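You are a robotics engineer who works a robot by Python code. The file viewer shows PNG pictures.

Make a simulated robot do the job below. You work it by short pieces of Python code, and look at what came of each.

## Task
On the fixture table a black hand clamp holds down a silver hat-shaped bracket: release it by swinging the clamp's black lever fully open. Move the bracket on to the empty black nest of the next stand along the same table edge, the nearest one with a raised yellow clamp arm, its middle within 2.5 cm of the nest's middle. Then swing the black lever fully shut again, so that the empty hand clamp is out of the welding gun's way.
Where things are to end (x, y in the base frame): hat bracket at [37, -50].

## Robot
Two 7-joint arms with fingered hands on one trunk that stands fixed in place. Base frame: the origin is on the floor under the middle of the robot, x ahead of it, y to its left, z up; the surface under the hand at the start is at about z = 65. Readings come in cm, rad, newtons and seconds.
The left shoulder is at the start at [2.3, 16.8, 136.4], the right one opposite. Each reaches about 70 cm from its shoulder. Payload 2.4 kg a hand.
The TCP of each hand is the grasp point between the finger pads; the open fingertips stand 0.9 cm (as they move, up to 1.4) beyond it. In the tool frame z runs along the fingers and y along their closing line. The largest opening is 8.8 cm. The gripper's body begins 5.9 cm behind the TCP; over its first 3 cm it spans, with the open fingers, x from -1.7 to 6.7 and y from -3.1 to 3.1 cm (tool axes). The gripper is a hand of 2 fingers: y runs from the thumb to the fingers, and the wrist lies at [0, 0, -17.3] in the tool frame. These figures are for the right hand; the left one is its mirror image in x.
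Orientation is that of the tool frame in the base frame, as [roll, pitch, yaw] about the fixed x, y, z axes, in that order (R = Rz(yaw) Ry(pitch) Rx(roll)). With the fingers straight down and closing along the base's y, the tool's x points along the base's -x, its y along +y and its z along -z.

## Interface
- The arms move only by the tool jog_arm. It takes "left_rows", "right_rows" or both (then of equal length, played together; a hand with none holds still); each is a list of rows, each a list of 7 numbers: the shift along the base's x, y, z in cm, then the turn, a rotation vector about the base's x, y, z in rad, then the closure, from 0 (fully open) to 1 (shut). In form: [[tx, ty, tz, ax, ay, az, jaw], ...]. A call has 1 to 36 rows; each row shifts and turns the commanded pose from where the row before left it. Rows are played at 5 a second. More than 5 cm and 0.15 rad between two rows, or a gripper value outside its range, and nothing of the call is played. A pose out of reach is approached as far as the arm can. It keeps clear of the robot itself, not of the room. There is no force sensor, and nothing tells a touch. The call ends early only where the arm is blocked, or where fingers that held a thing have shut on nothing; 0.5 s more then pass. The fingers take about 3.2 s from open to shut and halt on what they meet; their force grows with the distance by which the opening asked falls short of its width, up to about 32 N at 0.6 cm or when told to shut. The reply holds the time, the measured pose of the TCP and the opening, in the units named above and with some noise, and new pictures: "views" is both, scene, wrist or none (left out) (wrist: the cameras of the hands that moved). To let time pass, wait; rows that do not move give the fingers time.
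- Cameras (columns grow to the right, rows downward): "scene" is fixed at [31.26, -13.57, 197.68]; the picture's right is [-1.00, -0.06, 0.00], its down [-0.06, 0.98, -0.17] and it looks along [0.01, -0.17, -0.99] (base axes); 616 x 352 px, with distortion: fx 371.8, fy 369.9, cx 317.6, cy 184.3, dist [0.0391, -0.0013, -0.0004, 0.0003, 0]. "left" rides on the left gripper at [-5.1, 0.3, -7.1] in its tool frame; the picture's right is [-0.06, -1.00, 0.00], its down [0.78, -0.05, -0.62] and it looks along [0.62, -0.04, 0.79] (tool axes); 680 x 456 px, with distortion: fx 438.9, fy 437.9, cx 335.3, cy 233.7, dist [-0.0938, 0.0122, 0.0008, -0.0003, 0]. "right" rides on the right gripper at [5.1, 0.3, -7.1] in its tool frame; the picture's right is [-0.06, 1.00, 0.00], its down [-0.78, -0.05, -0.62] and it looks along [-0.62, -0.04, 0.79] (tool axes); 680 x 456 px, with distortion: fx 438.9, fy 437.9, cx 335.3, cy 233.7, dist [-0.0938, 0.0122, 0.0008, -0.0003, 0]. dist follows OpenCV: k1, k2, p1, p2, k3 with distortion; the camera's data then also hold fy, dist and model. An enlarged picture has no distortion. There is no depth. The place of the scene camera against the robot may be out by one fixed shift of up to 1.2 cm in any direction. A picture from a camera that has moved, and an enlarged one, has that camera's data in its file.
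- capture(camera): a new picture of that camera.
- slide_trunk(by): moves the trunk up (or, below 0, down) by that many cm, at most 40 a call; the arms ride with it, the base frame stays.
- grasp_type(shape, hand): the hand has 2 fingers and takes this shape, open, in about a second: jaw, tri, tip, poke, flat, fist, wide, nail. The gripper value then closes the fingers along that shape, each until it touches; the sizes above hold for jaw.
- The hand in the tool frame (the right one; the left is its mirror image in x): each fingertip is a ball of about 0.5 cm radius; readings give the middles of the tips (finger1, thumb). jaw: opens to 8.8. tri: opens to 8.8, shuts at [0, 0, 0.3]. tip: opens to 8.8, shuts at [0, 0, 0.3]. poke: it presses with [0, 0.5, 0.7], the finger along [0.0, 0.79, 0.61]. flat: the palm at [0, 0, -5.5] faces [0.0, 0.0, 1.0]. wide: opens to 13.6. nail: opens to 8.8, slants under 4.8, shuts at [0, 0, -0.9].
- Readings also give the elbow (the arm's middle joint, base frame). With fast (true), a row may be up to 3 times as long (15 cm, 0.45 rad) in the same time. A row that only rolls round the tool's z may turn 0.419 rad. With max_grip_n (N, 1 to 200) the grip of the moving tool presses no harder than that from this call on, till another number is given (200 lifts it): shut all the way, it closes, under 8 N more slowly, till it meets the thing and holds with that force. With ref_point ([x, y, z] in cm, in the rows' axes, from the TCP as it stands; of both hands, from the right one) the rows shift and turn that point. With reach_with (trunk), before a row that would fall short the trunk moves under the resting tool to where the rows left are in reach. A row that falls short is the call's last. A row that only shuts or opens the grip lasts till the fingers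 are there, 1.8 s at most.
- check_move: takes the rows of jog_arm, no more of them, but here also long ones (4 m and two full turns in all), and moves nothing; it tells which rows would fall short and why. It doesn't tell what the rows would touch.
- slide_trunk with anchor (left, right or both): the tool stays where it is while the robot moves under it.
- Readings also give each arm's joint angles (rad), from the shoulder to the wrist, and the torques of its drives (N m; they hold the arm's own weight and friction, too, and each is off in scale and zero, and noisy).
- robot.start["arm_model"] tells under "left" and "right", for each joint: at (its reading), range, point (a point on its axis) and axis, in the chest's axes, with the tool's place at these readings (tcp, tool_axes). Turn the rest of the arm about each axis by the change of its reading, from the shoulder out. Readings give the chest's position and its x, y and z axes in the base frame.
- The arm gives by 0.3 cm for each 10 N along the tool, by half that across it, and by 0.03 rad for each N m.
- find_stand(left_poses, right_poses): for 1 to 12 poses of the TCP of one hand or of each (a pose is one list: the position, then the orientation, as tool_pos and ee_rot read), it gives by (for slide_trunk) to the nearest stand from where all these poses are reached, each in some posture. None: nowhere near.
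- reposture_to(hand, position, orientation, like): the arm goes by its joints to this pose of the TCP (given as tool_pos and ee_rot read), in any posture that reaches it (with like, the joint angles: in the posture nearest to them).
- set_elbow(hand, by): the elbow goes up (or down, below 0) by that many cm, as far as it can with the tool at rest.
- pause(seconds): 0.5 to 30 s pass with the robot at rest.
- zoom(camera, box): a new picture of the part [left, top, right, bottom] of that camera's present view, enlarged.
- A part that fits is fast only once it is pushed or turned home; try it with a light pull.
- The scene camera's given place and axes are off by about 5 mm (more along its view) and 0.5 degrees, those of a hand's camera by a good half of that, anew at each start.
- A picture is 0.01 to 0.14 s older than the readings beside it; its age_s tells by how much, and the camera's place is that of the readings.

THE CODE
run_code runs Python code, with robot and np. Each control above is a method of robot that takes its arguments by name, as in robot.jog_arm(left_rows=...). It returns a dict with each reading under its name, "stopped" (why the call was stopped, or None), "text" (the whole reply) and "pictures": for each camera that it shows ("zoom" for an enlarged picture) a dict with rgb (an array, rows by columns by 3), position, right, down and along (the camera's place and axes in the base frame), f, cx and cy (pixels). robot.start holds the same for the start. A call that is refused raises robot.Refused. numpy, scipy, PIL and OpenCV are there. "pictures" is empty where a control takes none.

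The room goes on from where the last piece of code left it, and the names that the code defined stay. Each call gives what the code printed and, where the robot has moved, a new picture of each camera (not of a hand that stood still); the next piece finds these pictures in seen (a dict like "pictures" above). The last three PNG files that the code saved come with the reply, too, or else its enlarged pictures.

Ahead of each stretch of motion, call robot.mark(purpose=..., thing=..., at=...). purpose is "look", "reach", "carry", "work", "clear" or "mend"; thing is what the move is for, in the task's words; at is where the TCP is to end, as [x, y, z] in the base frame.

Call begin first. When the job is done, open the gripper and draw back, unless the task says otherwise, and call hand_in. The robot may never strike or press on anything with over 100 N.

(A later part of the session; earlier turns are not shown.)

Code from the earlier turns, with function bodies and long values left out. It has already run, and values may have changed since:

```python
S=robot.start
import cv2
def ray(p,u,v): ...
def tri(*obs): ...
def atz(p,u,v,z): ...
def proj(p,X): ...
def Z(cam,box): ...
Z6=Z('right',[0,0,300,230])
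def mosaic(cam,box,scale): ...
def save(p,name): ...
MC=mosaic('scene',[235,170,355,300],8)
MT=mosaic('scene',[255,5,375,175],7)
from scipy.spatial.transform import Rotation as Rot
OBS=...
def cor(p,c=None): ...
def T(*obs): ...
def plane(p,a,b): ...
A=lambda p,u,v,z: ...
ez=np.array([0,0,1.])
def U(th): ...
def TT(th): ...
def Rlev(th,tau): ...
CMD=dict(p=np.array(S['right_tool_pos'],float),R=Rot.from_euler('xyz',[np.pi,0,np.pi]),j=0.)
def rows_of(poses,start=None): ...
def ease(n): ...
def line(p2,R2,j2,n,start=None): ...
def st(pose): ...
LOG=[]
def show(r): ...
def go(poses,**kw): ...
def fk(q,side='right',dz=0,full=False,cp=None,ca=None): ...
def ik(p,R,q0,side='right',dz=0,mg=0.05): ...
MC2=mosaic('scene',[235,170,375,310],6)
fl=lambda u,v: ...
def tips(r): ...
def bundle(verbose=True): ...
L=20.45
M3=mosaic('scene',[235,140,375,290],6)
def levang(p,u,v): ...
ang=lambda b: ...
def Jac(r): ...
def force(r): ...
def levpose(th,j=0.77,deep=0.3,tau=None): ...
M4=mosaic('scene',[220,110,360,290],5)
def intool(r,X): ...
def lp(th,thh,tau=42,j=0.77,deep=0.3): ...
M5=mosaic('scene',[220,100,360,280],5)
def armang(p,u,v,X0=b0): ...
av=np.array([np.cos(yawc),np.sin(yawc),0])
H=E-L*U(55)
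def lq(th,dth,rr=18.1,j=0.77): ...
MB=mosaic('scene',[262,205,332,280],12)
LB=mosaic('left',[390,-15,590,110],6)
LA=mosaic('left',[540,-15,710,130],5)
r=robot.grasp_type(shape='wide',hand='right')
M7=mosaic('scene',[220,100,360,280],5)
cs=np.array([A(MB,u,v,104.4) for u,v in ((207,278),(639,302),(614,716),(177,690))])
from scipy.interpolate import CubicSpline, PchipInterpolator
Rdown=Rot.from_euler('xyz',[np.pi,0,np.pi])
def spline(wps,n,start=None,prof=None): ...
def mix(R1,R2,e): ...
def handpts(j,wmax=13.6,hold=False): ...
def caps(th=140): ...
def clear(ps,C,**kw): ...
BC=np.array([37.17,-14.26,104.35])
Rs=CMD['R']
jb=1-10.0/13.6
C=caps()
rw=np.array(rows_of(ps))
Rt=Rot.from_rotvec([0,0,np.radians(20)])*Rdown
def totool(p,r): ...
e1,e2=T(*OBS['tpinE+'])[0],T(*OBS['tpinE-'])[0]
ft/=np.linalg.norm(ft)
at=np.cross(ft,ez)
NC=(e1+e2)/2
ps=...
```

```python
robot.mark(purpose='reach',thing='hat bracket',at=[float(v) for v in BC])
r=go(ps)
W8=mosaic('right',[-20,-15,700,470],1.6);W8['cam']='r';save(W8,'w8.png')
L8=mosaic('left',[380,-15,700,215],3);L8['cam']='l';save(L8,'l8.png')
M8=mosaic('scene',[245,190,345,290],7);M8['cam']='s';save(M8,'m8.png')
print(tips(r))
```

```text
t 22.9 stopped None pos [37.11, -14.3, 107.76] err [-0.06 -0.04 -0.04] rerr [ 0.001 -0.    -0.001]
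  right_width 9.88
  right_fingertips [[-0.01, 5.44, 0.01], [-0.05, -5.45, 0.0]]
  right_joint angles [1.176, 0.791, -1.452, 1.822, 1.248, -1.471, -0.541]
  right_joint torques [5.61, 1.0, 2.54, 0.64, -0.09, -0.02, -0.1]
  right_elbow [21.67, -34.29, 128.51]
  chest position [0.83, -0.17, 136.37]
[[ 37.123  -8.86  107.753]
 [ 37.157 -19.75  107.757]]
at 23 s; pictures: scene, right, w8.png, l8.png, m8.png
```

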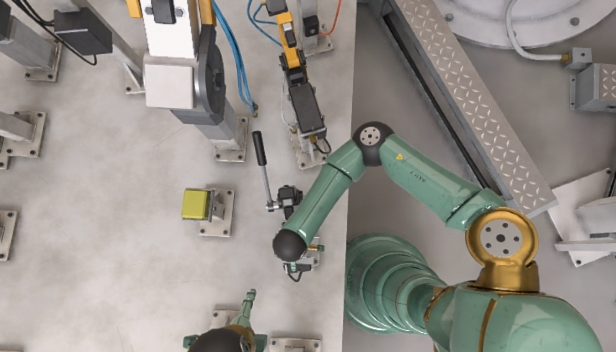

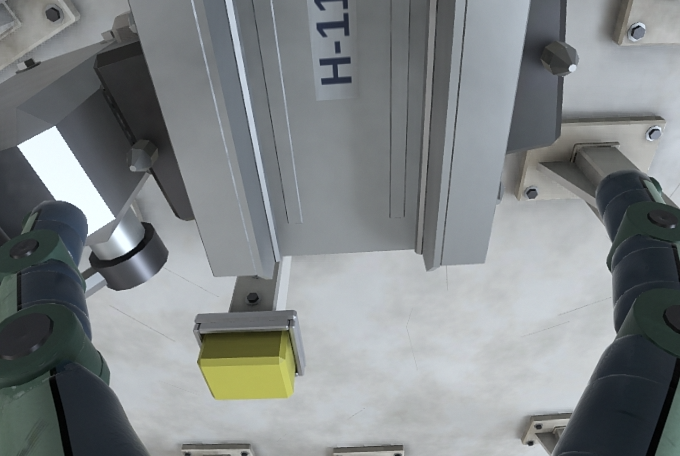

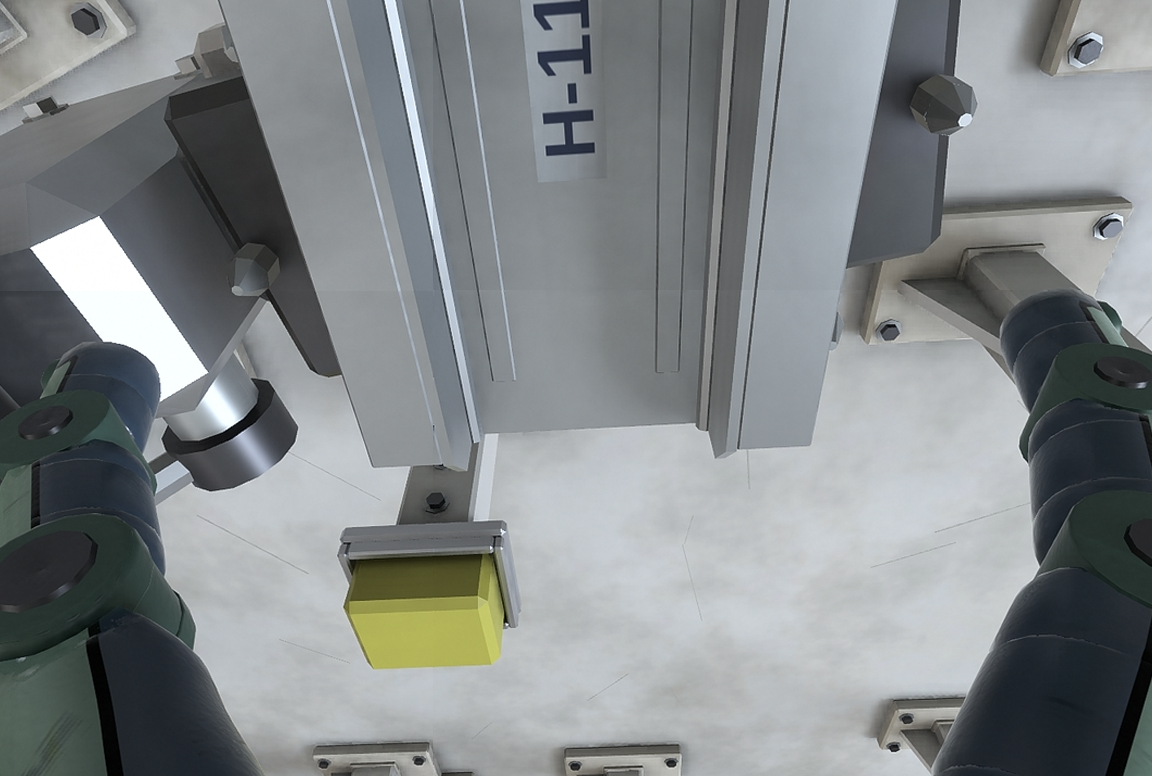

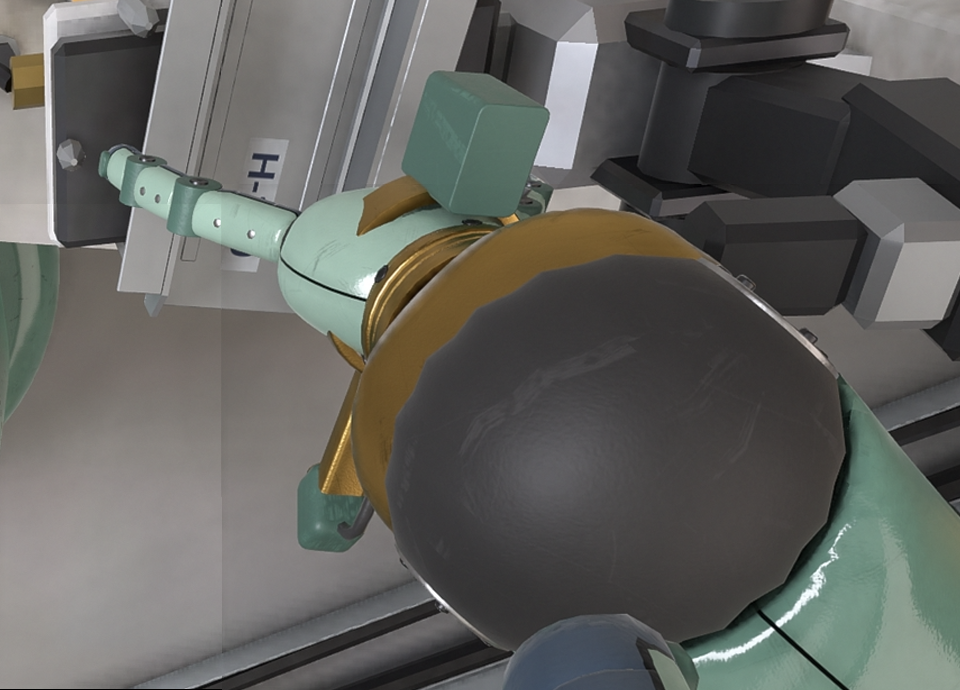

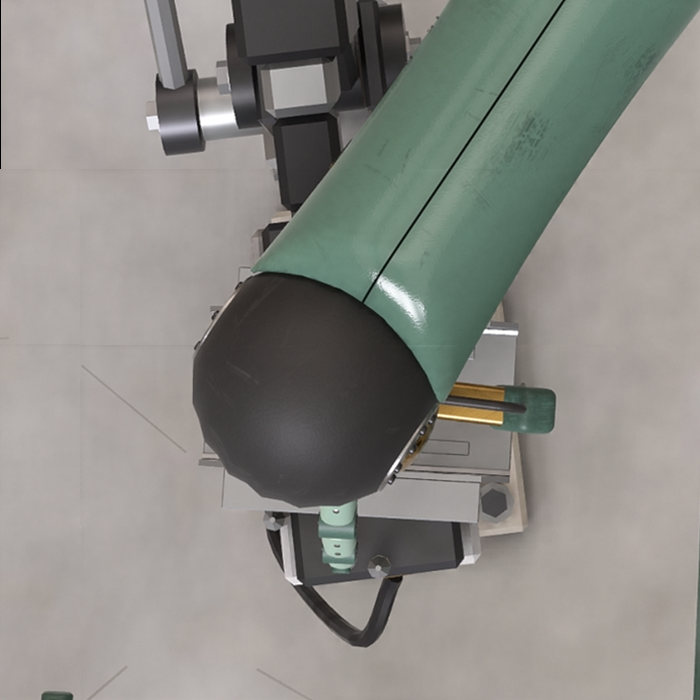

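```python
print('flange corners',T((W8,371,467),(MB,207,278)),T((W8,811,445),(MB,177,690)))
for z in (104.1,104.3,104.5): a,b=A(W8,371,467,z),A(W8,811,445,z);print(z,a,b,np.linalg.norm(a-b))
print('pins',T((W8,965,119),(MB,445,795),(LB,108,323)),T((W8,236,290),(MB,381,202),(LB,936,228)))
print('label',T((W8,538,182),(MB,426,467),(LB,538,279)))
print('floor corner',T((W8,698,423),(MB,146,596)))
print('nest top',T((W8,926,247),(MB,320,812),(LB,86,108)))
print('target nest top',T((MT,246,582),(Z6,307,345)),T((MT,337,889),(Z6,529,254)),T((MT,463,845),(Z6,463,137)))
# same relative height from the pins
print(e1,e2,[T(*OBS[k])[0] for k in ('tpinS1','tpinS2','tpinS3','pinS-','pinS+','pinE+')])
```

```text
flange corners (array([ 41.64, -18.47, 104.6 ]), [0.03, 0.03]) (array([ 41.62, -10.05, 104.55]), [0.01, 0.01])
104.1 [ 42.1  -18.72 104.1 ] [ 42.04  -9.87 104.1 ] 8.85020338749342
104.3 [ 41.91 -18.63 104.3 ] [ 41.85  -9.95 104.3 ] 8.680207370794777
104.5 [ 41.72 -18.54 104.5 ] [ 41.66 -10.03 104.5 ] 8.510211513235143
pins (array([ 36.07,  -8.2 , 103.33]), [0.02, 0.03, 0.04]) (array([ 38.21, -20.25, 103.47]), [0.1, 0.06, 0.15])
label (array([ 36.95, -14.84, 102.49]), [0.07, 0.04, 0.11])
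floor corner (array([ 42.63, -11.86, 102.59]), [0.01, 0.01])
nest top (array([ 38.75,  -7.63, 102.18]), [0.09, 0.06, 0.09])
target nest top (array([ 41.51, -54.94, 106.03]), [0.03, 0.03]) (array([ 37.26, -43.04, 106.81]), [0.07, 0.07]) (array([ 32.78, -45.42, 105.02]), [0.1, 0.1])
[ 34.92 -44.17 107.23] [ 39.18 -55.8  107.09] [array([ 35.14, -55.07, 107.45]), array([ 41.76, -52.7 , 107.34]), array([ 39.  , -45.05, 107.34]), array([ 34.35, -18.89, 103.82]), array([ 39.91,  -9.7 , 103.68]), array([ 36.08,  -8.25, 103.37])]
at 23 s; pictures: none, as the robot has not moved
```

```python
PG=np.array([37.17,-14.25,104.3])
robot.mark(purpose='reach',thing='hat bracket',at=[float(v) for v in PG])
ps=line(PG,Rdown,0.31,5)+[(PG,Rdown,0.5)]
r=go(ps,max_grip_n=16)
print(tips(r))
L9=mosaic('left',[380,-15,700,215],3);L9['cam']='l';save(L9,'l9.png')
```

```text
t 25.3 stopped None pos [37.14, -14.34, 104.26] err [-0.03 -0.09 -0.04] rerr [-0.001  0.    -0.001]
  right_width 7.78
  right_fingertips [[0.11, 4.31, 0.39], [0.04, -4.55, 0.31]]
  right_joint angles [1.112, 0.763, -1.48, 1.751, 1.189, -1.398, -0.565]
  right_joint torques [5.3, 1.39, 2.56, 1.28, -0.14, -0.05, -0.13]
  right_elbow [21.49, -33.55, 126.54]
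  chest position [0.84, -0.16, 136.37]
[[ 37.033 -10.03  103.867]
 [ 37.097 -18.89  103.953]]
at 25 s; pictures: scene, right, l9.png
```

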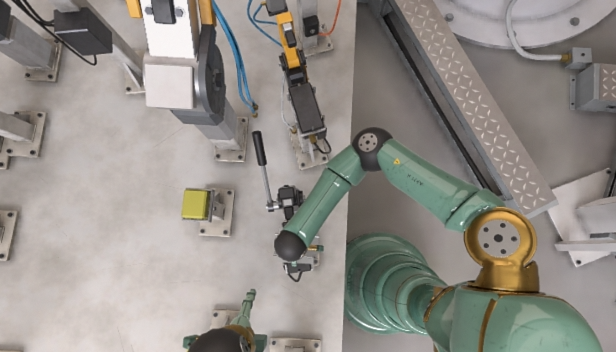

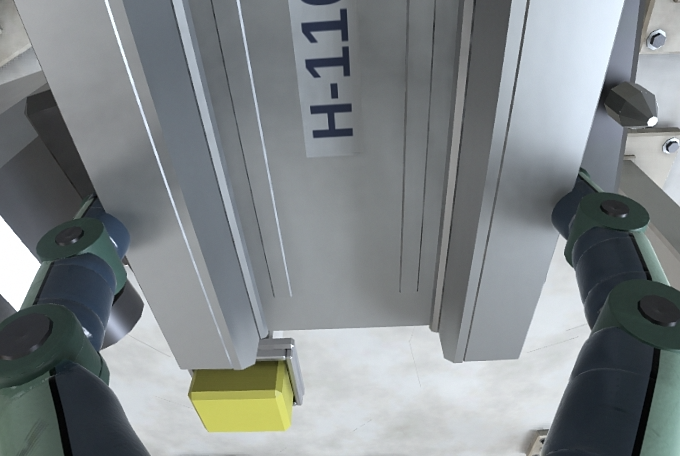

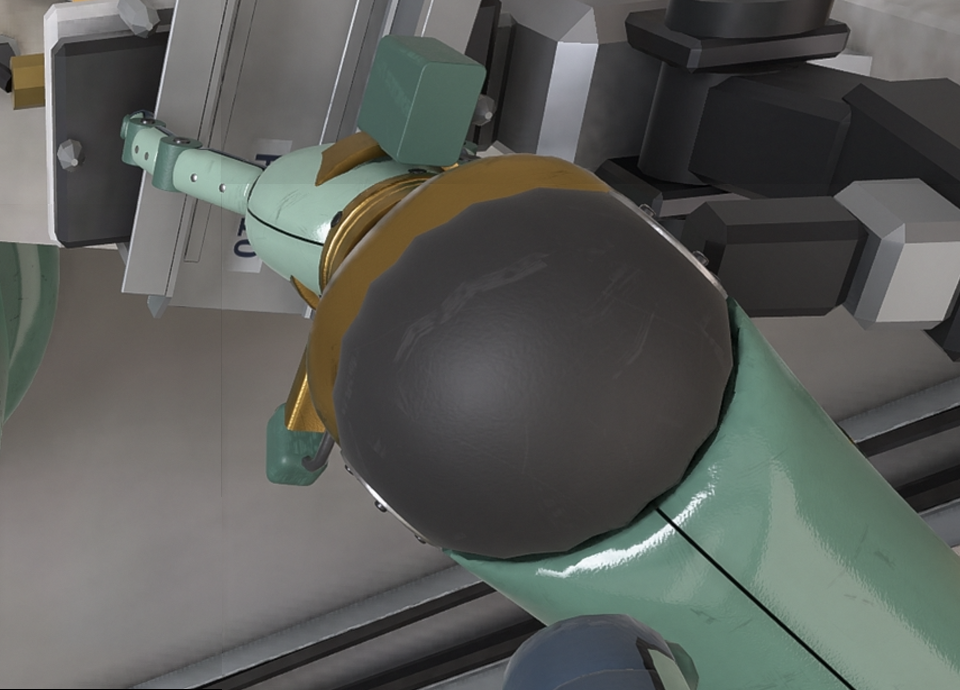

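```python
PT=np.array([37.05,-50.0,108.0])
robot.mark(purpose='carry',thing='hat bracket',at=[float(v) for v in PT])
W9=seen['right'];W9['cam']='r'
r=go(line(PG+[0,0,3.0],Rdown,0.5,5))
L10=mosaic('left',[380,-15,700,215],3);L10['cam']='l';save(L10,'l10.png')
```

```text
t 26.6 stopped None pos [37.24, -14.38, 107.12] err [ 0.07 -0.13 -0.18] rerr [ 0.001 -0.    -0.001]
  right_width 7.74
  right_fingertips [[0.11, 4.31, 0.39], [0.04, -4.55, 0.31]]
  right_joint angles [1.161, 0.789, -1.447, 1.812, 1.237, -1.466, -0.55]
  right_joint torques [5.8, 1.6, 3.11, 1.42, -0.02, -0.05, -0.11]
  right_elbow [21.32, -33.92, 128.11]
  chest position [0.85, -0.18, 136.37]
at 27 s; pictures: scene, right, l10.png
```

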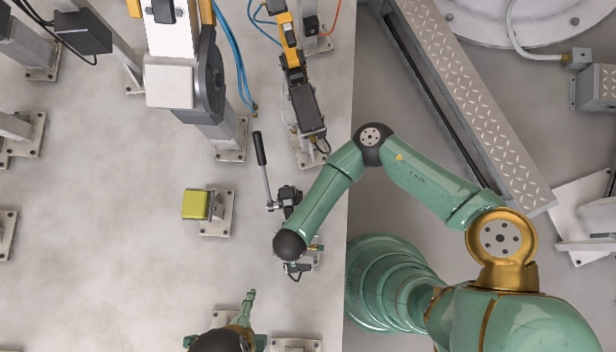

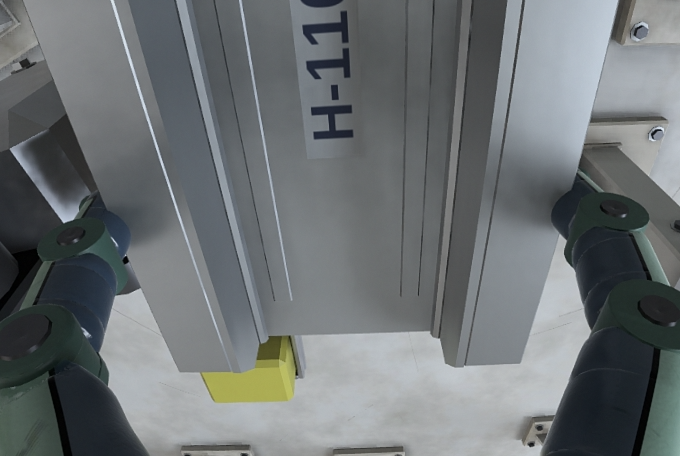

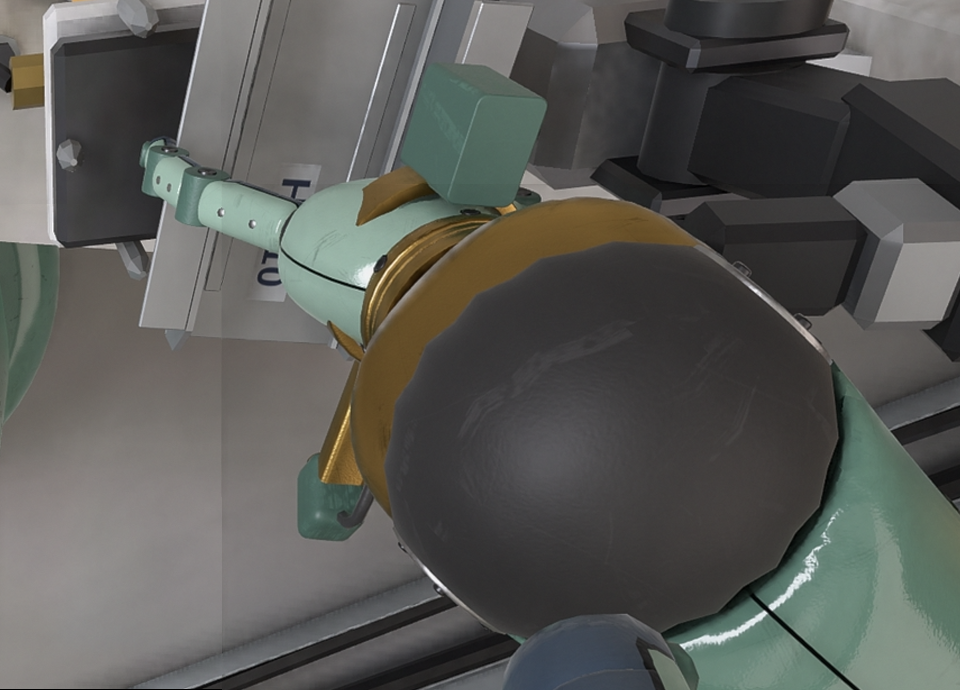

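```python
Ry=lambda d:Rot.from_rotvec([0,0,np.radians(d)])*Rdown
Rt=Ry(19.5)
ps=spline([([30.2,-16,109.3],Ry(0),.5),([27.6,-26,111.6],Ry(3),.5),([30.5,-39,113],Ry(12),.5),([PT[0],PT[1]+.1,111.3],Rt,.5)],23)
C=caps();C['nut']=([35.6,-26.3,105.9],[36.5,-26.1,105.9],.6)
clear([(p,R,.42) for p,R,j in ps],C,hold=True)
print(robot.check_move(right_rows=rows_of(ps+[(PT,Rt,.5)]))['text'].split('\n')[0])
```

```text
1 [ 36.9 -14.3 107.4] 0.42 (2.0, 'palm', 'pad')
2 [ 36.1 -14.3 107.6] 0.42 (2.1, 'palm', 'pad')
3 [ 34.8 -14.5 107.9] 0.42 (2.6, 'palm', 'pad')
4 [ 33.1 -14.7 108.4] 0.42 (2.4, 'box', 'pad')
5 [ 31.2 -15.4 109. ] 0.42 (2.5, 'box', 'pad')
6 [ 29.5 -16.7 109.6] 0.42 (2.7, 'box', 'pad')
7 [ 28.4 -18.7 110.2] 0.42 (2.8, 'box', 'pad')
8 [ 27.8 -21.2 110.7] 0.42 (2.5, 'bracket', 'pivot')
9 [ 27.6 -23.8 111.2] 0.42 (2.2, 'bracket', 'pivot')
10 [ 27.6 -26.6 111.7] 0.42 (2.6, 'bracket', 'pivot')
11 [ 27.8 -29.1 112.1] 0.42 (2.9, 'bracket', 'pivot')
12 [ 28.2 -31.6 112.5] 0.42 (3.6, 'bracket', 'pivot')
13 [ 28.7 -34.  112.8] 0.42 (4.1, 'bracket', 'arm2')
14 [ 29.4 -36.2 113. ] 0.42 (4.9, 'bracket', 'arm2')
15 [ 30.3 -38.4 113. ] 0.42 (5.1, 'bracket', 'pin0')
16 [ 31.3 -40.6 112.9] 0.42 (3.7, 'bracket', 'pin0')
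17 [ 32.4 -42.7 112.7] 0.42 (3.0, 'bracket', 'pin0')
18 [ 33.7 -44.8 112.4] 0.42 (2.7, 'bracket', 'pin5')
19 [ 34.9 -46.7 112. ] 0.42 (2.4, 'bracket', 'pin4')
20 [ 35.8 -48.1 111.7] 0.42 (2.1, 'bracket', 'pin4')
21 [ 36.5 -49.1 111.5] 0.42 (1.8, 'bracket', 'pin5')
22 [ 36.9 -49.7 111.3] 0.42 (2.0, 'bracket', 'pin5')
23 [ 37.  -49.9 111.3] 0.42 (2.1, 'bracket', 'pin5')
every row is in reach
at 27 s; pictures: scene
```

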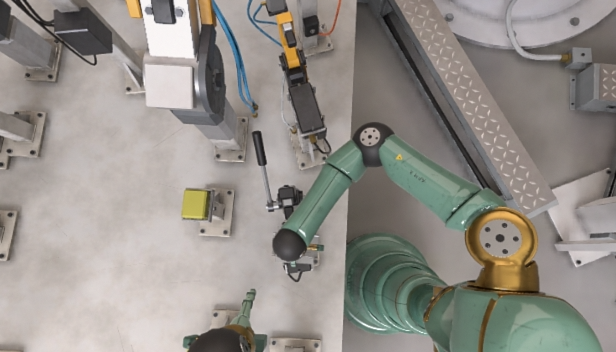

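```python
r=go(ps)
M11=mosaic('scene',[255,45,355,150],7);M11['cam']='s';save(M11,'m11.png')
```

```text
t 32.2 stopped None pos [37.01, -49.86, 111.16] err [-0.04  0.04 -0.14] rerr [-0.002 -0.001 -0.002]
  right_width 7.7
  right_fingertips [[0.11, 4.31, 0.39], [0.04, -4.55, 0.31]]
  right_joint angles [1.227, 1.237, -1.356, 1.025, 1.532, -1.401, -2.129]
  right_joint torques [4.31, 4.16, 2.42, 0.46, -0.09, -0.03, -0.08]
  right_elbow [12.96, -41.21, 132.63]
  chest position [0.71, -0.24, 136.42]
at 32 s; pictures: scene, right, m11.png
```

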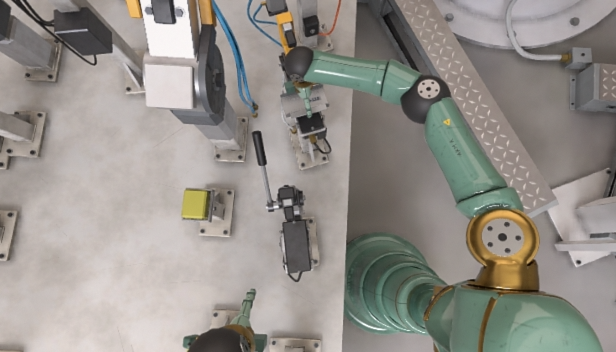

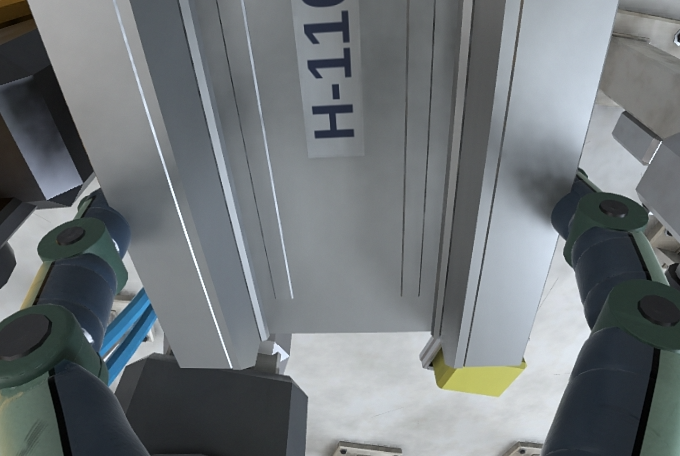

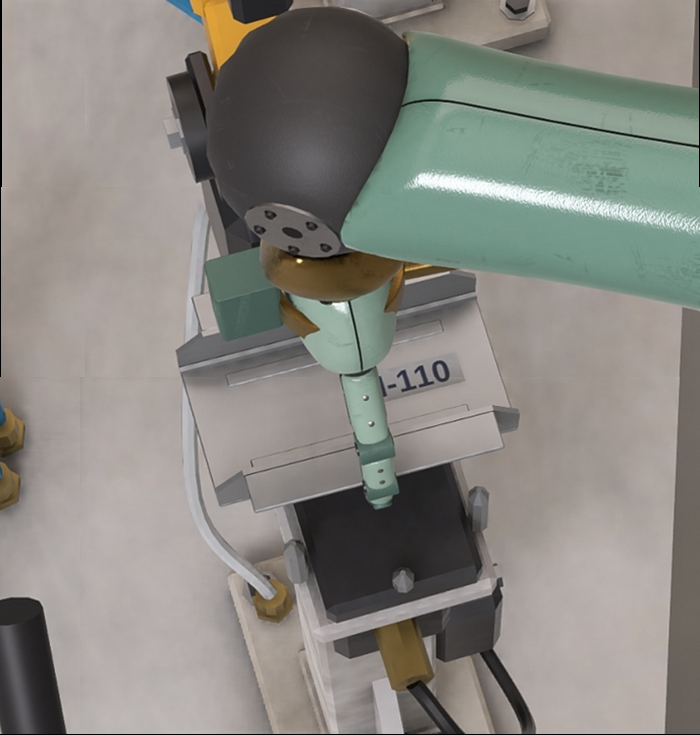

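```python
zf=111.16+0.24
a,b=A(M11,254,512,zf),A(M11,504,446,zf);ax=(a-b)/np.linalg.norm(a-b);ctr=(a+b)/2-4.2*np.cross(ez,ax)
print(a,b,np.linalg.norm(a-b),np.degrees(np.arctan2(ax[1],ax[0])),ctr,'nest',NC)
print('tip',proj(cor(M11),tips(r)[0]))
d=(NC-ctr);d[2]=0;print(d)
if np.linalg.norm(d)<0.6:
    PT=CMD['p']+d;PT[2]=107.95
    robot.mark(purpose='carry',thing='hat bracket',at=[float(v) for v in PT])
    r=go(line(PT,Rt,.5,7));print(force(LOG[-2][1]),force(r))
    M12=mosaic('scene',[255,45,355,150],7);M12['cam']='s';save(M12,'m12.png')
```

```text
[ 40.09 -44.8  111.4 ] [ 31.55 -47.74 111.4 ] 9.03189902512202 18.99665415548858 [ 37.187 -50.241 111.4  ] nest [ 37.05  -49.985 107.16 ]
tip [[388.601 497.801]]
[-0.137  0.256  0.   ]
t 33.8 stopped None pos [36.99, -49.82, 108.03] err [ 0.077 -0.176  0.08 ] rerr [-0.002 -0.001 -0.003]
  right_width 7.7
  right_fingertips [[0.11, 4.31, 0.39], [0.04, -4.55, 0.31]]
  right_joint angles [1.148, 1.206, -1.361, 0.983, 1.55, -1.318, -2.143]
  right_joint torques [4.01, 4.92, 2.17, 0.16, -0.13, 0.01, -0.06]
  right_elbow [13.43, -40.98, 131.9]
  chest position [0.71, -0.23, 136.42]
[-0.612 -0.368 -0.214] [-0.59  -0.88  -0.992]
at 34 s; pictures: scene, right, m12.png
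```

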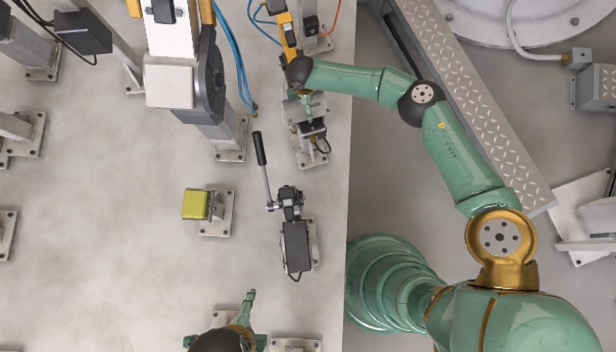

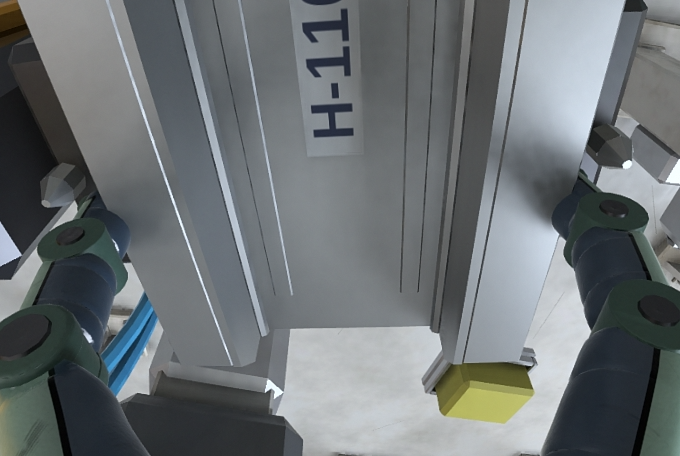

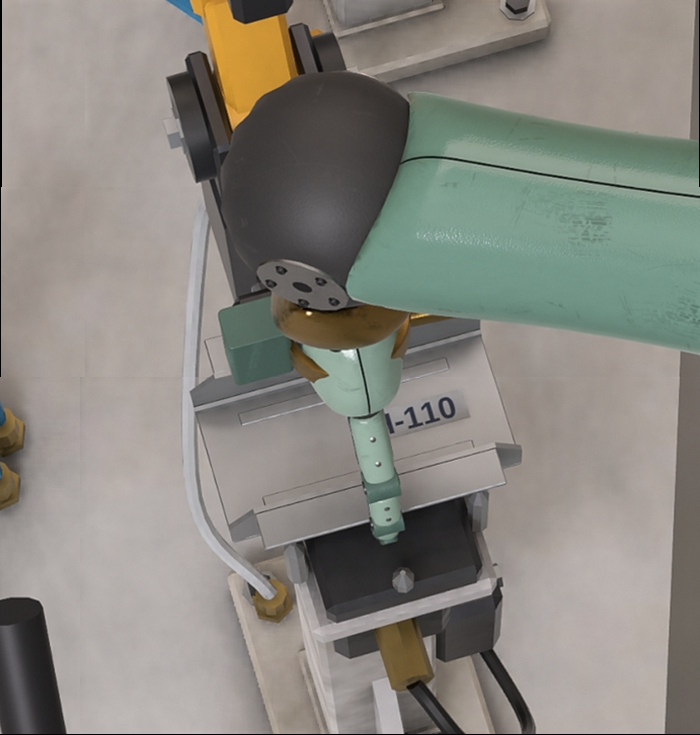

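```python
P0=CMD['p'].copy();P0[:2]+=[0.05,-0.15]
robot.mark(purpose='clear',thing='hat bracket',at=[float(v) for v in P0+[0,0,3]])
r=go([(CMD['p'].copy(),Rt,0.29)])
Rg2=Rlev(128,42);zg2=Rg2.apply([0,0,1]);Pg2=H+17.8*U(140.7)+0.1*av+0.1*zg2
ps=spline([(CMD['p']+[0.3,0.3,3.2],Rt,.29),([40.5,-44.8,114.6],mix(Rt,Rg2,.55),.42),(Pg2-4*zg2,Rg2,.58),(Pg2,Rg2,.64)],18)
C=caps();C.update(f1=([31.6,-47.9,108],[40.1,-45,108],.4),f2=([34.2,-55.3,108],[42.6,-52.3,108],.4))
clear(ps,C);rw=np.array(rows_of(ps));print(np.linalg.norm(rw[:,:3],axis=1).max(),np.linalg.norm(rw[:,3:6],axis=1).max())
print(robot.check_move(right_rows=rows_of(ps+[(H+18*U(t),Rlev(128-60*(140-t)/99,42),1) for t in range(131,40,-10)]))['text'].split('\n')[0])
```

```text
t 35.1 stopped None pos [36.88, -49.69, 107.98] err [-0.033 -0.046  0.03 ] rerr [-0.002 -0.001 -0.003]
  right_width 9.34
  right_fingertips [[0.0, 5.29, 0.06], [0.04, -5.31, 0.06]]
  right_joint angles [1.147, 1.203, -1.36, 0.977, 1.552, -1.316, -2.147]
  right_joint torques [4.06, 3.99, 1.84, -0.19, -0.09, -0.06, -0.09]
  right_elbow [13.78, -41.09, 131.83]
  chest position [0.69, -0.21, 136.42]
1 [ 36.9 -49.6 108.2] 0.29 (-0.0, 'thumb', 'f2')
2 [ 37.  -49.6 109. ] 0.29 (0.3, 'thumb', 'f2')
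3 [ 37.1 -49.5 110.3] 0.29 (1.4, 'thumb', 'f2')
4 [ 37.3 -49.2 111.7] 0.29 (2.7, 'thumb', 'f2')
5 [ 37.7 -48.6 112.9] 0.3 (3.6, 'thumb', 'f2')
6 [ 38.3 -47.8 113.7] 0.33 (4.0, 'thumb', 'f2')
7 [ 38.9 -46.9 114.1] 0.36 (4.2, 'thumb', 'f2')
8 [ 39.6 -45.9 114.4] 0.39 (4.3, 'body', 'ypad')
9 [ 40.4 -44.9 114.6] 0.42 (4.5, 'body', 'ypad')
10 [ 41.3 -43.9 114.8] 0.45 (4.5, 'body', 'ypad')
11 [ 42.2 -42.9 115. ] 0.48 (4.3, 'body', 'ypad')
12 [ 43.1 -42.  115. ] 0.51 (4.2, 'finger', 'handle')
13 [ 44.2 -41.  114.7] 0.55 (3.4, 'finger', 'handle')
14 [ 45.2 -40.  114.1] 0.58 (2.1, 'thumb', 'handle')
15 [ 46.2 -39.  113.2] 0.61 (1.4, 'thumb', 'handle')
16 [ 46.9 -38.3 112.4] 0.63 (1.2, 'finger', 'handle')
17 [ 47.4 -37.9 111.9] 0.64 (0.9, 'finger', 'handle')
18 [ 47.5 -37.7 111.8] 0.64 (0.9, 'finger', 'handle')
1.6493883790106878 0.13621888412858177
every row is in reach
at 35 s; pictures: scene, right
```

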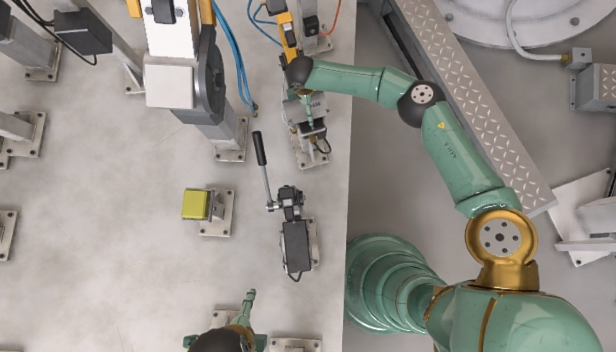

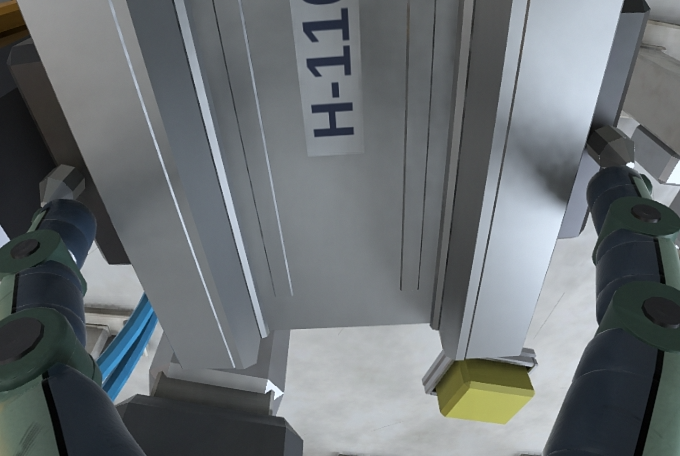

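```python
robot.mark(purpose='reach',thing="clamp's black lever",at=[float(v) for v in Pg2])
r=go(ps+[(Pg2,Rg2,1.0)],max_grip_n=200)
M13=mosaic('scene',[220,60,360,240],5);M13['cam']='s';save(M13,'m13.png')
t=tips(r)-H;print(np.c_[t@TT(140.7),t@av,t@U(140.7)],force(r))
```

```text
t 41.2 stopped None pos [47.75, -37.55, 111.79] err [0.24  0.18  0.006] rerr [0.003 0.002 0.   ]
  right_width 1.44
  right_fingertips [[-0.04, 1.24, 0.3], [0.02, -0.9, 0.14]]
  right_joint angles [0.934, 1.124, -1.108, 0.981, 2.405, -0.934, -2.142]
  right_joint torques [2.96, 8.4, 1.58, 0.0, -0.3, -0.92, -0.18]
  right_elbow [14.1, -40.01, 128.97]
  chest position [0.97, -0.2, 136.35]
[[ 1.241  0.667 17.167]
 [-0.831  0.514 17.709]] [-8.575 -0.958  4.923]
at 41 s; pictures: scene, right, m13.png
```

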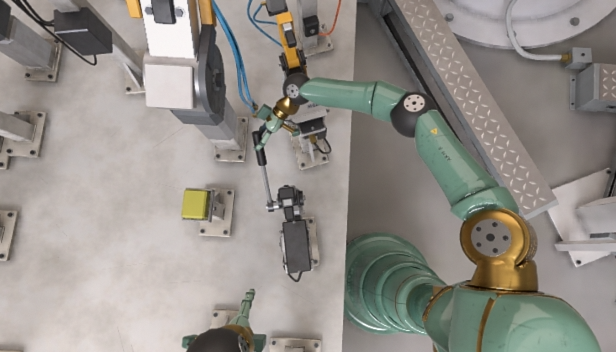

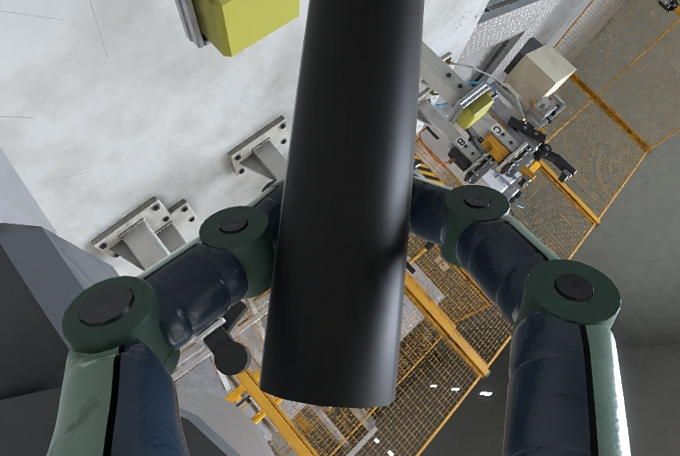

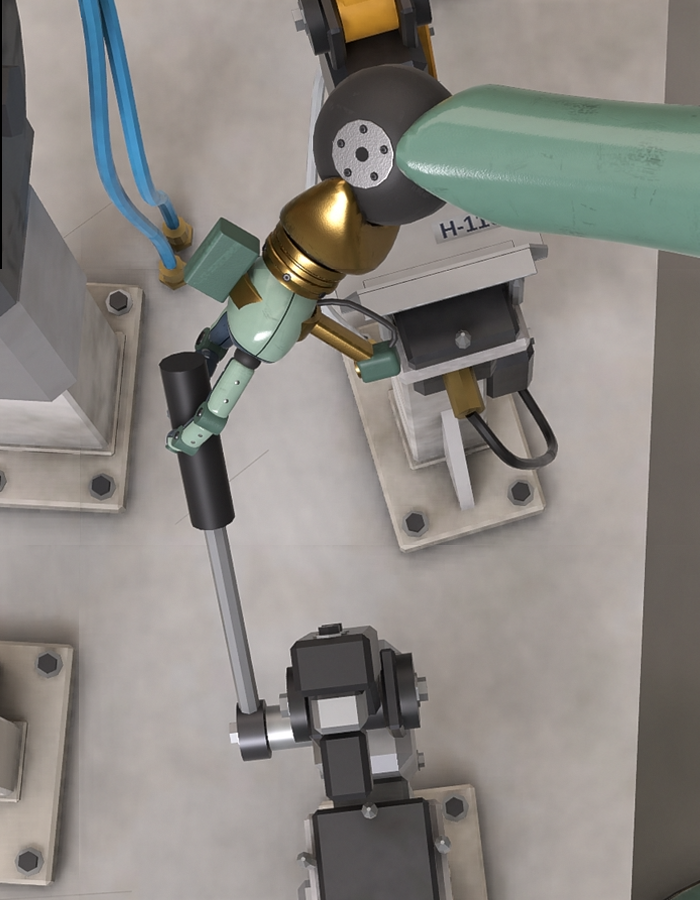

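```python
def sp(th,thh,rr=17.8):
    R=Rlev(thh,42);return (H+rr*U(th)+0.1*av+0.1*R.apply([0,0,1]),R,1.0)
n=25;t=(np.arange(n)+.5)/n;v=np.minimum(1,np.minimum(t/0.2,(1-t)/0.3));prof=np.cumsum(v)/v.sum()
ps=[sp(140.7-(140.7-51)*e,128-(128-64)*e) for e in prof]
robot.mark(purpose='work',thing="clamp's black lever",at=[float(v) for v in sp(46,63)[0]])
r=go(ps)
F=force(r);print(F@TT(57),F@U(57),F@av)
M14=mosaic('scene',[235,170,355,300],8);M14['cam']='s';save(M14,'m14.png')
L14=mosaic('left',[380,-15,700,125],4.5);L14['cam']='l';save(L14,'l14.png')
```

```text
t 46.5 stopped None pos [44.22, -13.76, 114.5] err [ 1.205 -0.519  0.165] rerr [-0.001 -0.009 -0.005]
  right_width 0.62
  right_fingertips [[0.03, -0.22, -0.05], [-0.01, -0.81, 0.11]]
  right_joint angles [1.234, 0.768, -1.566, 2.108, 0.374, -1.567, -0.534]
  right_joint torques [-1.53, -6.47, -3.06, 12.63, 4.29, 0.65, 0.01]
  right_elbow [22.31, -33.6, 129.2]
  chest position [1.97, -0.37, 136.46]
13.710342961723146 16.199458836405867 -37.57929267092077
at 47 s; pictures: scene, right, m14.png, l14.png
```

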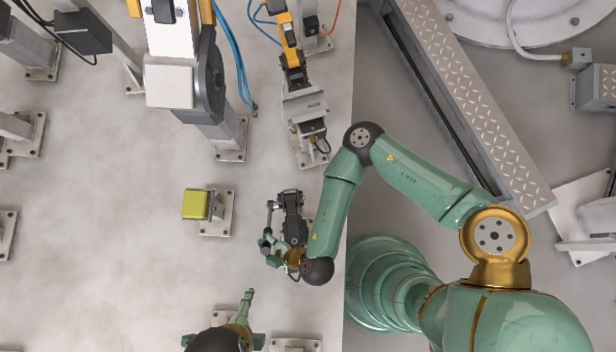

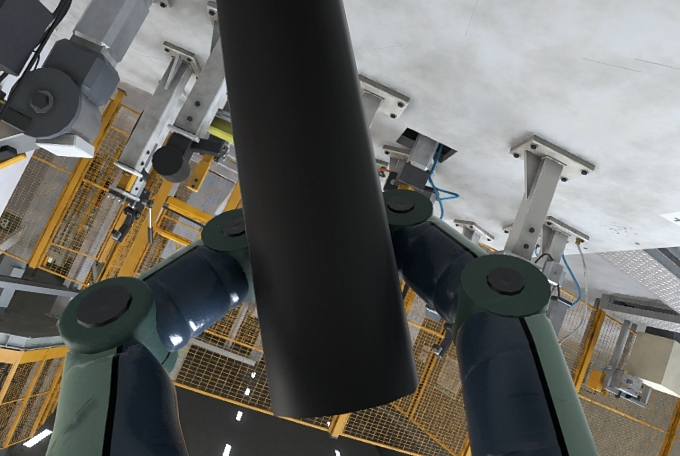

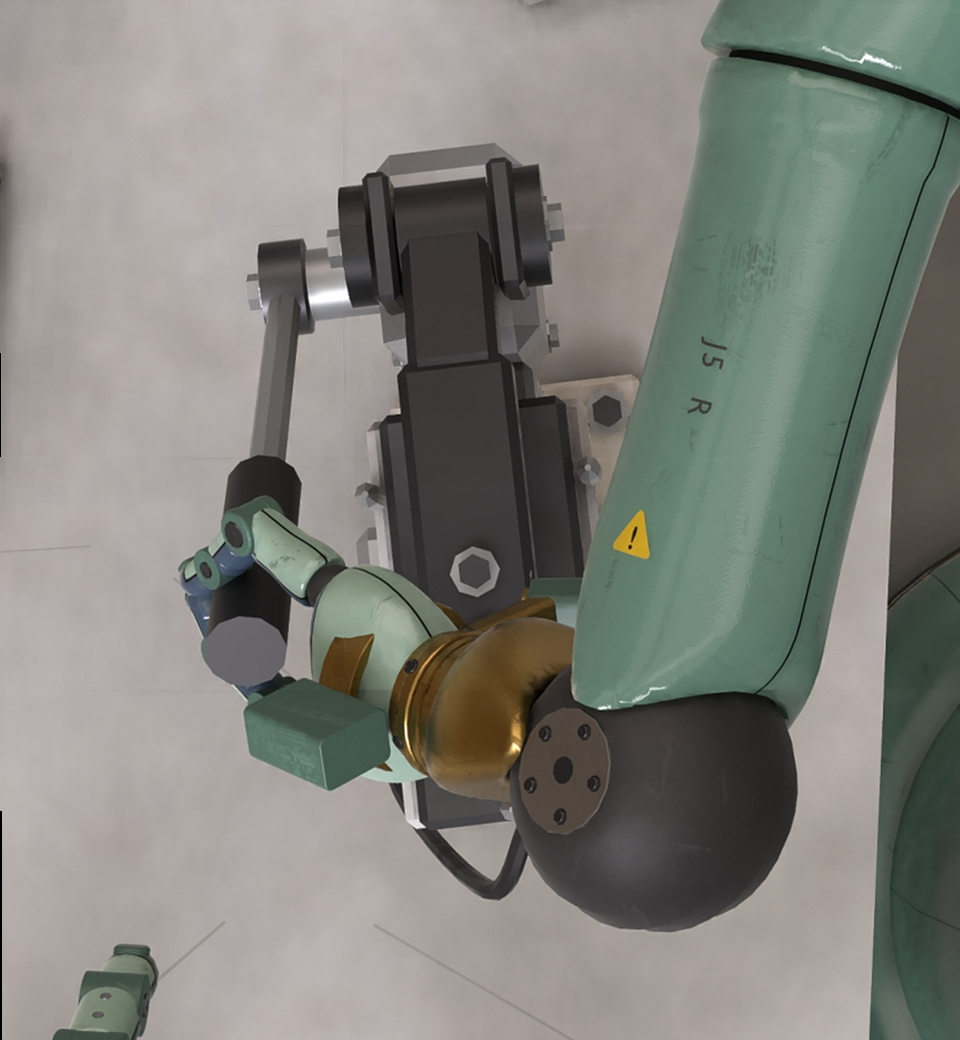

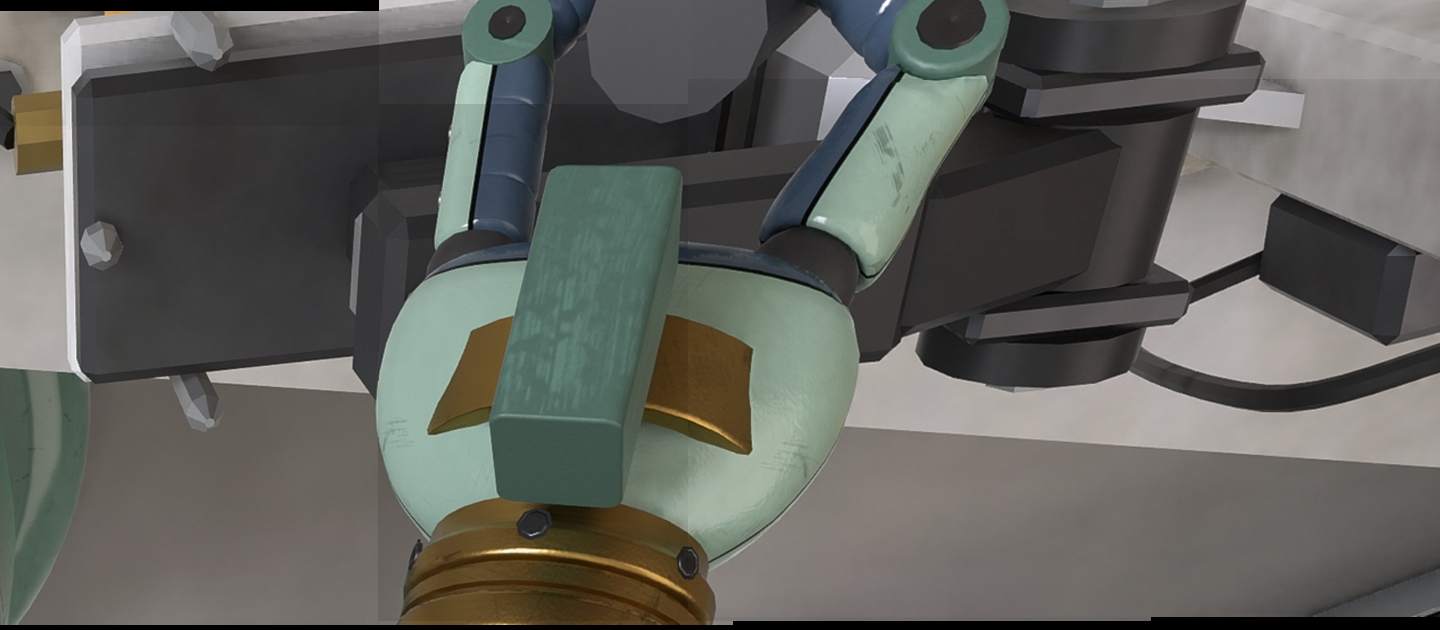

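```python
Pc,Rc=CMD['p'].copy(),CMD['R'];zc=Rc.apply([0,0,1])
rel=[(Pc,Rc,0.5)]
PE=np.array([33,-23,126.])
ps=spline([(Pc-5*zc+[0,-0.8,0.5],Rc,0.4),(PE,mix(Rc,Rdown,.6),0.0)],14,start=st(rel[-1]))
C=caps(55);C['arm']=([38.3,-21,108],[36.9,-13,108],2.2);clear(ps,C)
ck=robot.check_move(right_rows=rows_of(rel+ps))['text'].split('\n')[0];print(ck)
robot.mark(purpose='clear',thing="clamp's black lever",at=[float(v) for v in PE])
r=go(rel)
```

```text
1 [ 42.8 -13.2 114.6] 0.49 (0.9, 'thumb', 'handle')
2 [ 42.1 -13.1 115.3] 0.48 (1.3, 'thumb', 'handle')
3 [ 41.  -13.  116.5] 0.45 (2.2, 'thumb', 'handle')
4 [ 39.7 -13.  117.9] 0.41 (3.6, 'thumb', 'handle')
5 [ 38.5 -13.3 119.2] 0.37 (4.4, 'finger', 'handle')
6 [ 37.5 -14.  120.4] 0.32 (5.3, 'finger', 'handle')
7 [ 36.6 -14.9 121.4] 0.28 (6.3, 'finger', 'handle')
8 [ 35.8 -16.1 122.4] 0.23 (7.3, 'finger', 'handle')
9 [ 35.1 -17.5 123.3] 0.18 (8.4, 'finger', 'handle')
10 [ 34.4 -19.  124.1] 0.13 (9.5, 'finger', 'handle')
11 [ 33.8 -20.6 124.9] 0.08 (10.7, 'finger', 'handle')
12 [ 33.4 -21.9 125.5] 0.04 (11.8, 'finger', 'handle')
13 [ 33.1 -22.7 125.9] 0.01 (12.4, 'finger', 'handle')
14 [ 33. -23. 126.] 0.0 (12.7, 'finger', 'handle')
every row is in reach
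t 48.0 stopped None pos [42.89, -13.17, 114.24] err [-0.125  0.071 -0.095] rerr [0.004 0.001 0.001]
  right_width 6.91
  right_fingertips [[0.01, 3.9, 0.39], [0.05, -3.99, 0.29]]
  right_joint angles [1.227, 0.763, -1.567, 2.108, 0.384, -1.562, -0.532]
  right_joint torques [5.27, 0.36, 2.69, 0.81, -0.22, 0.04, -0.19]
  right_elbow [22.55, -33.43, 128.9]
  chest position [0.69, -0.14, 136.41]
at 48 s; pictures: scene, right, left
```

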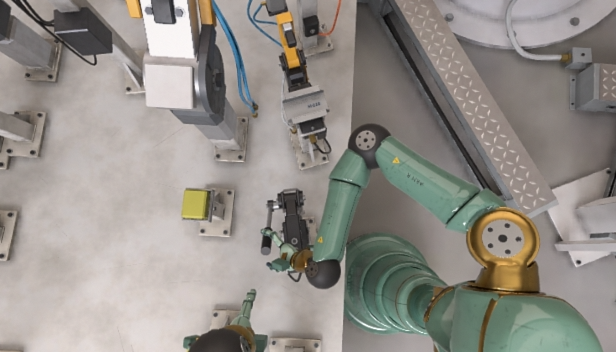

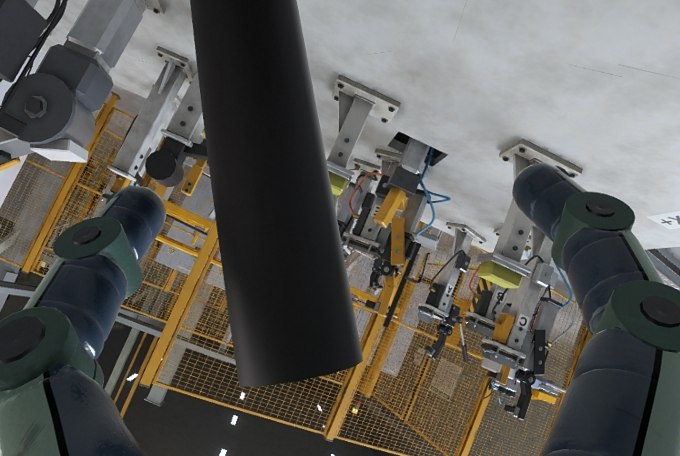

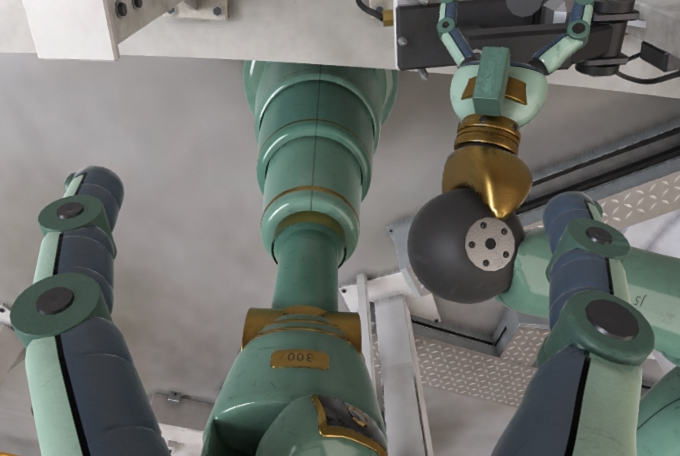

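```python
M15=mosaic('scene',[235,170,355,300],8);M15['cam']='s'
save(np.hstack([cv2.resize(m['rgb'][430:720,170:340],None,fx=3,fy=3,interpolation=cv2.INTER_CUBIC) for m in (MC,M15)]),'cmp.png')
```

```text
at 48 s; pictures: cmp.png
```

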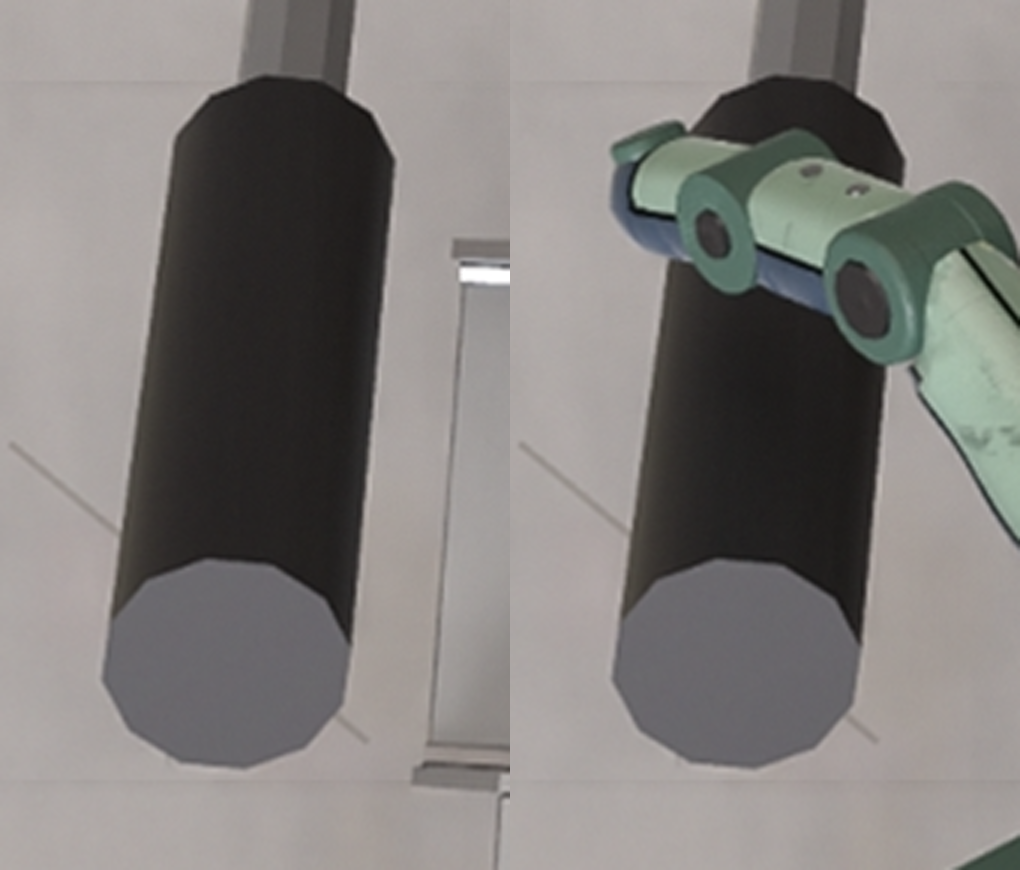

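```python
r=go(ps)
ME=mosaic('scene',[235,10,375,300],4);ME['cam']='s';save(ME,'me.png')
ME2=mosaic('scene',[270,70,340,140],11);ME2['cam']='s';save(ME2,'me2.png')
```

```text
t 51.2 stopped None pos [33.03, -23.07, 126.23] err [ 0.03 -0.07  0.23] rerr [-0.003 -0.     0.002]
  right_width 13.6
  right_fingertips [[0.06, 7.29, -1.32], [-0.02, -7.25, -1.38]]
  right_joint angles [1.431, 1.204, -1.124, 2.314, 1.389, -1.796, -0.674]
  right_joint torques [3.88, 1.37, 2.18, -0.35, -0.2, -0.03, -0.11]
  right_elbow [14.43, -40.97, 135.63]
  chest position [0.65, -0.26, 136.34]
at 51 s; pictures: scene, right, me.png, me2.png
```

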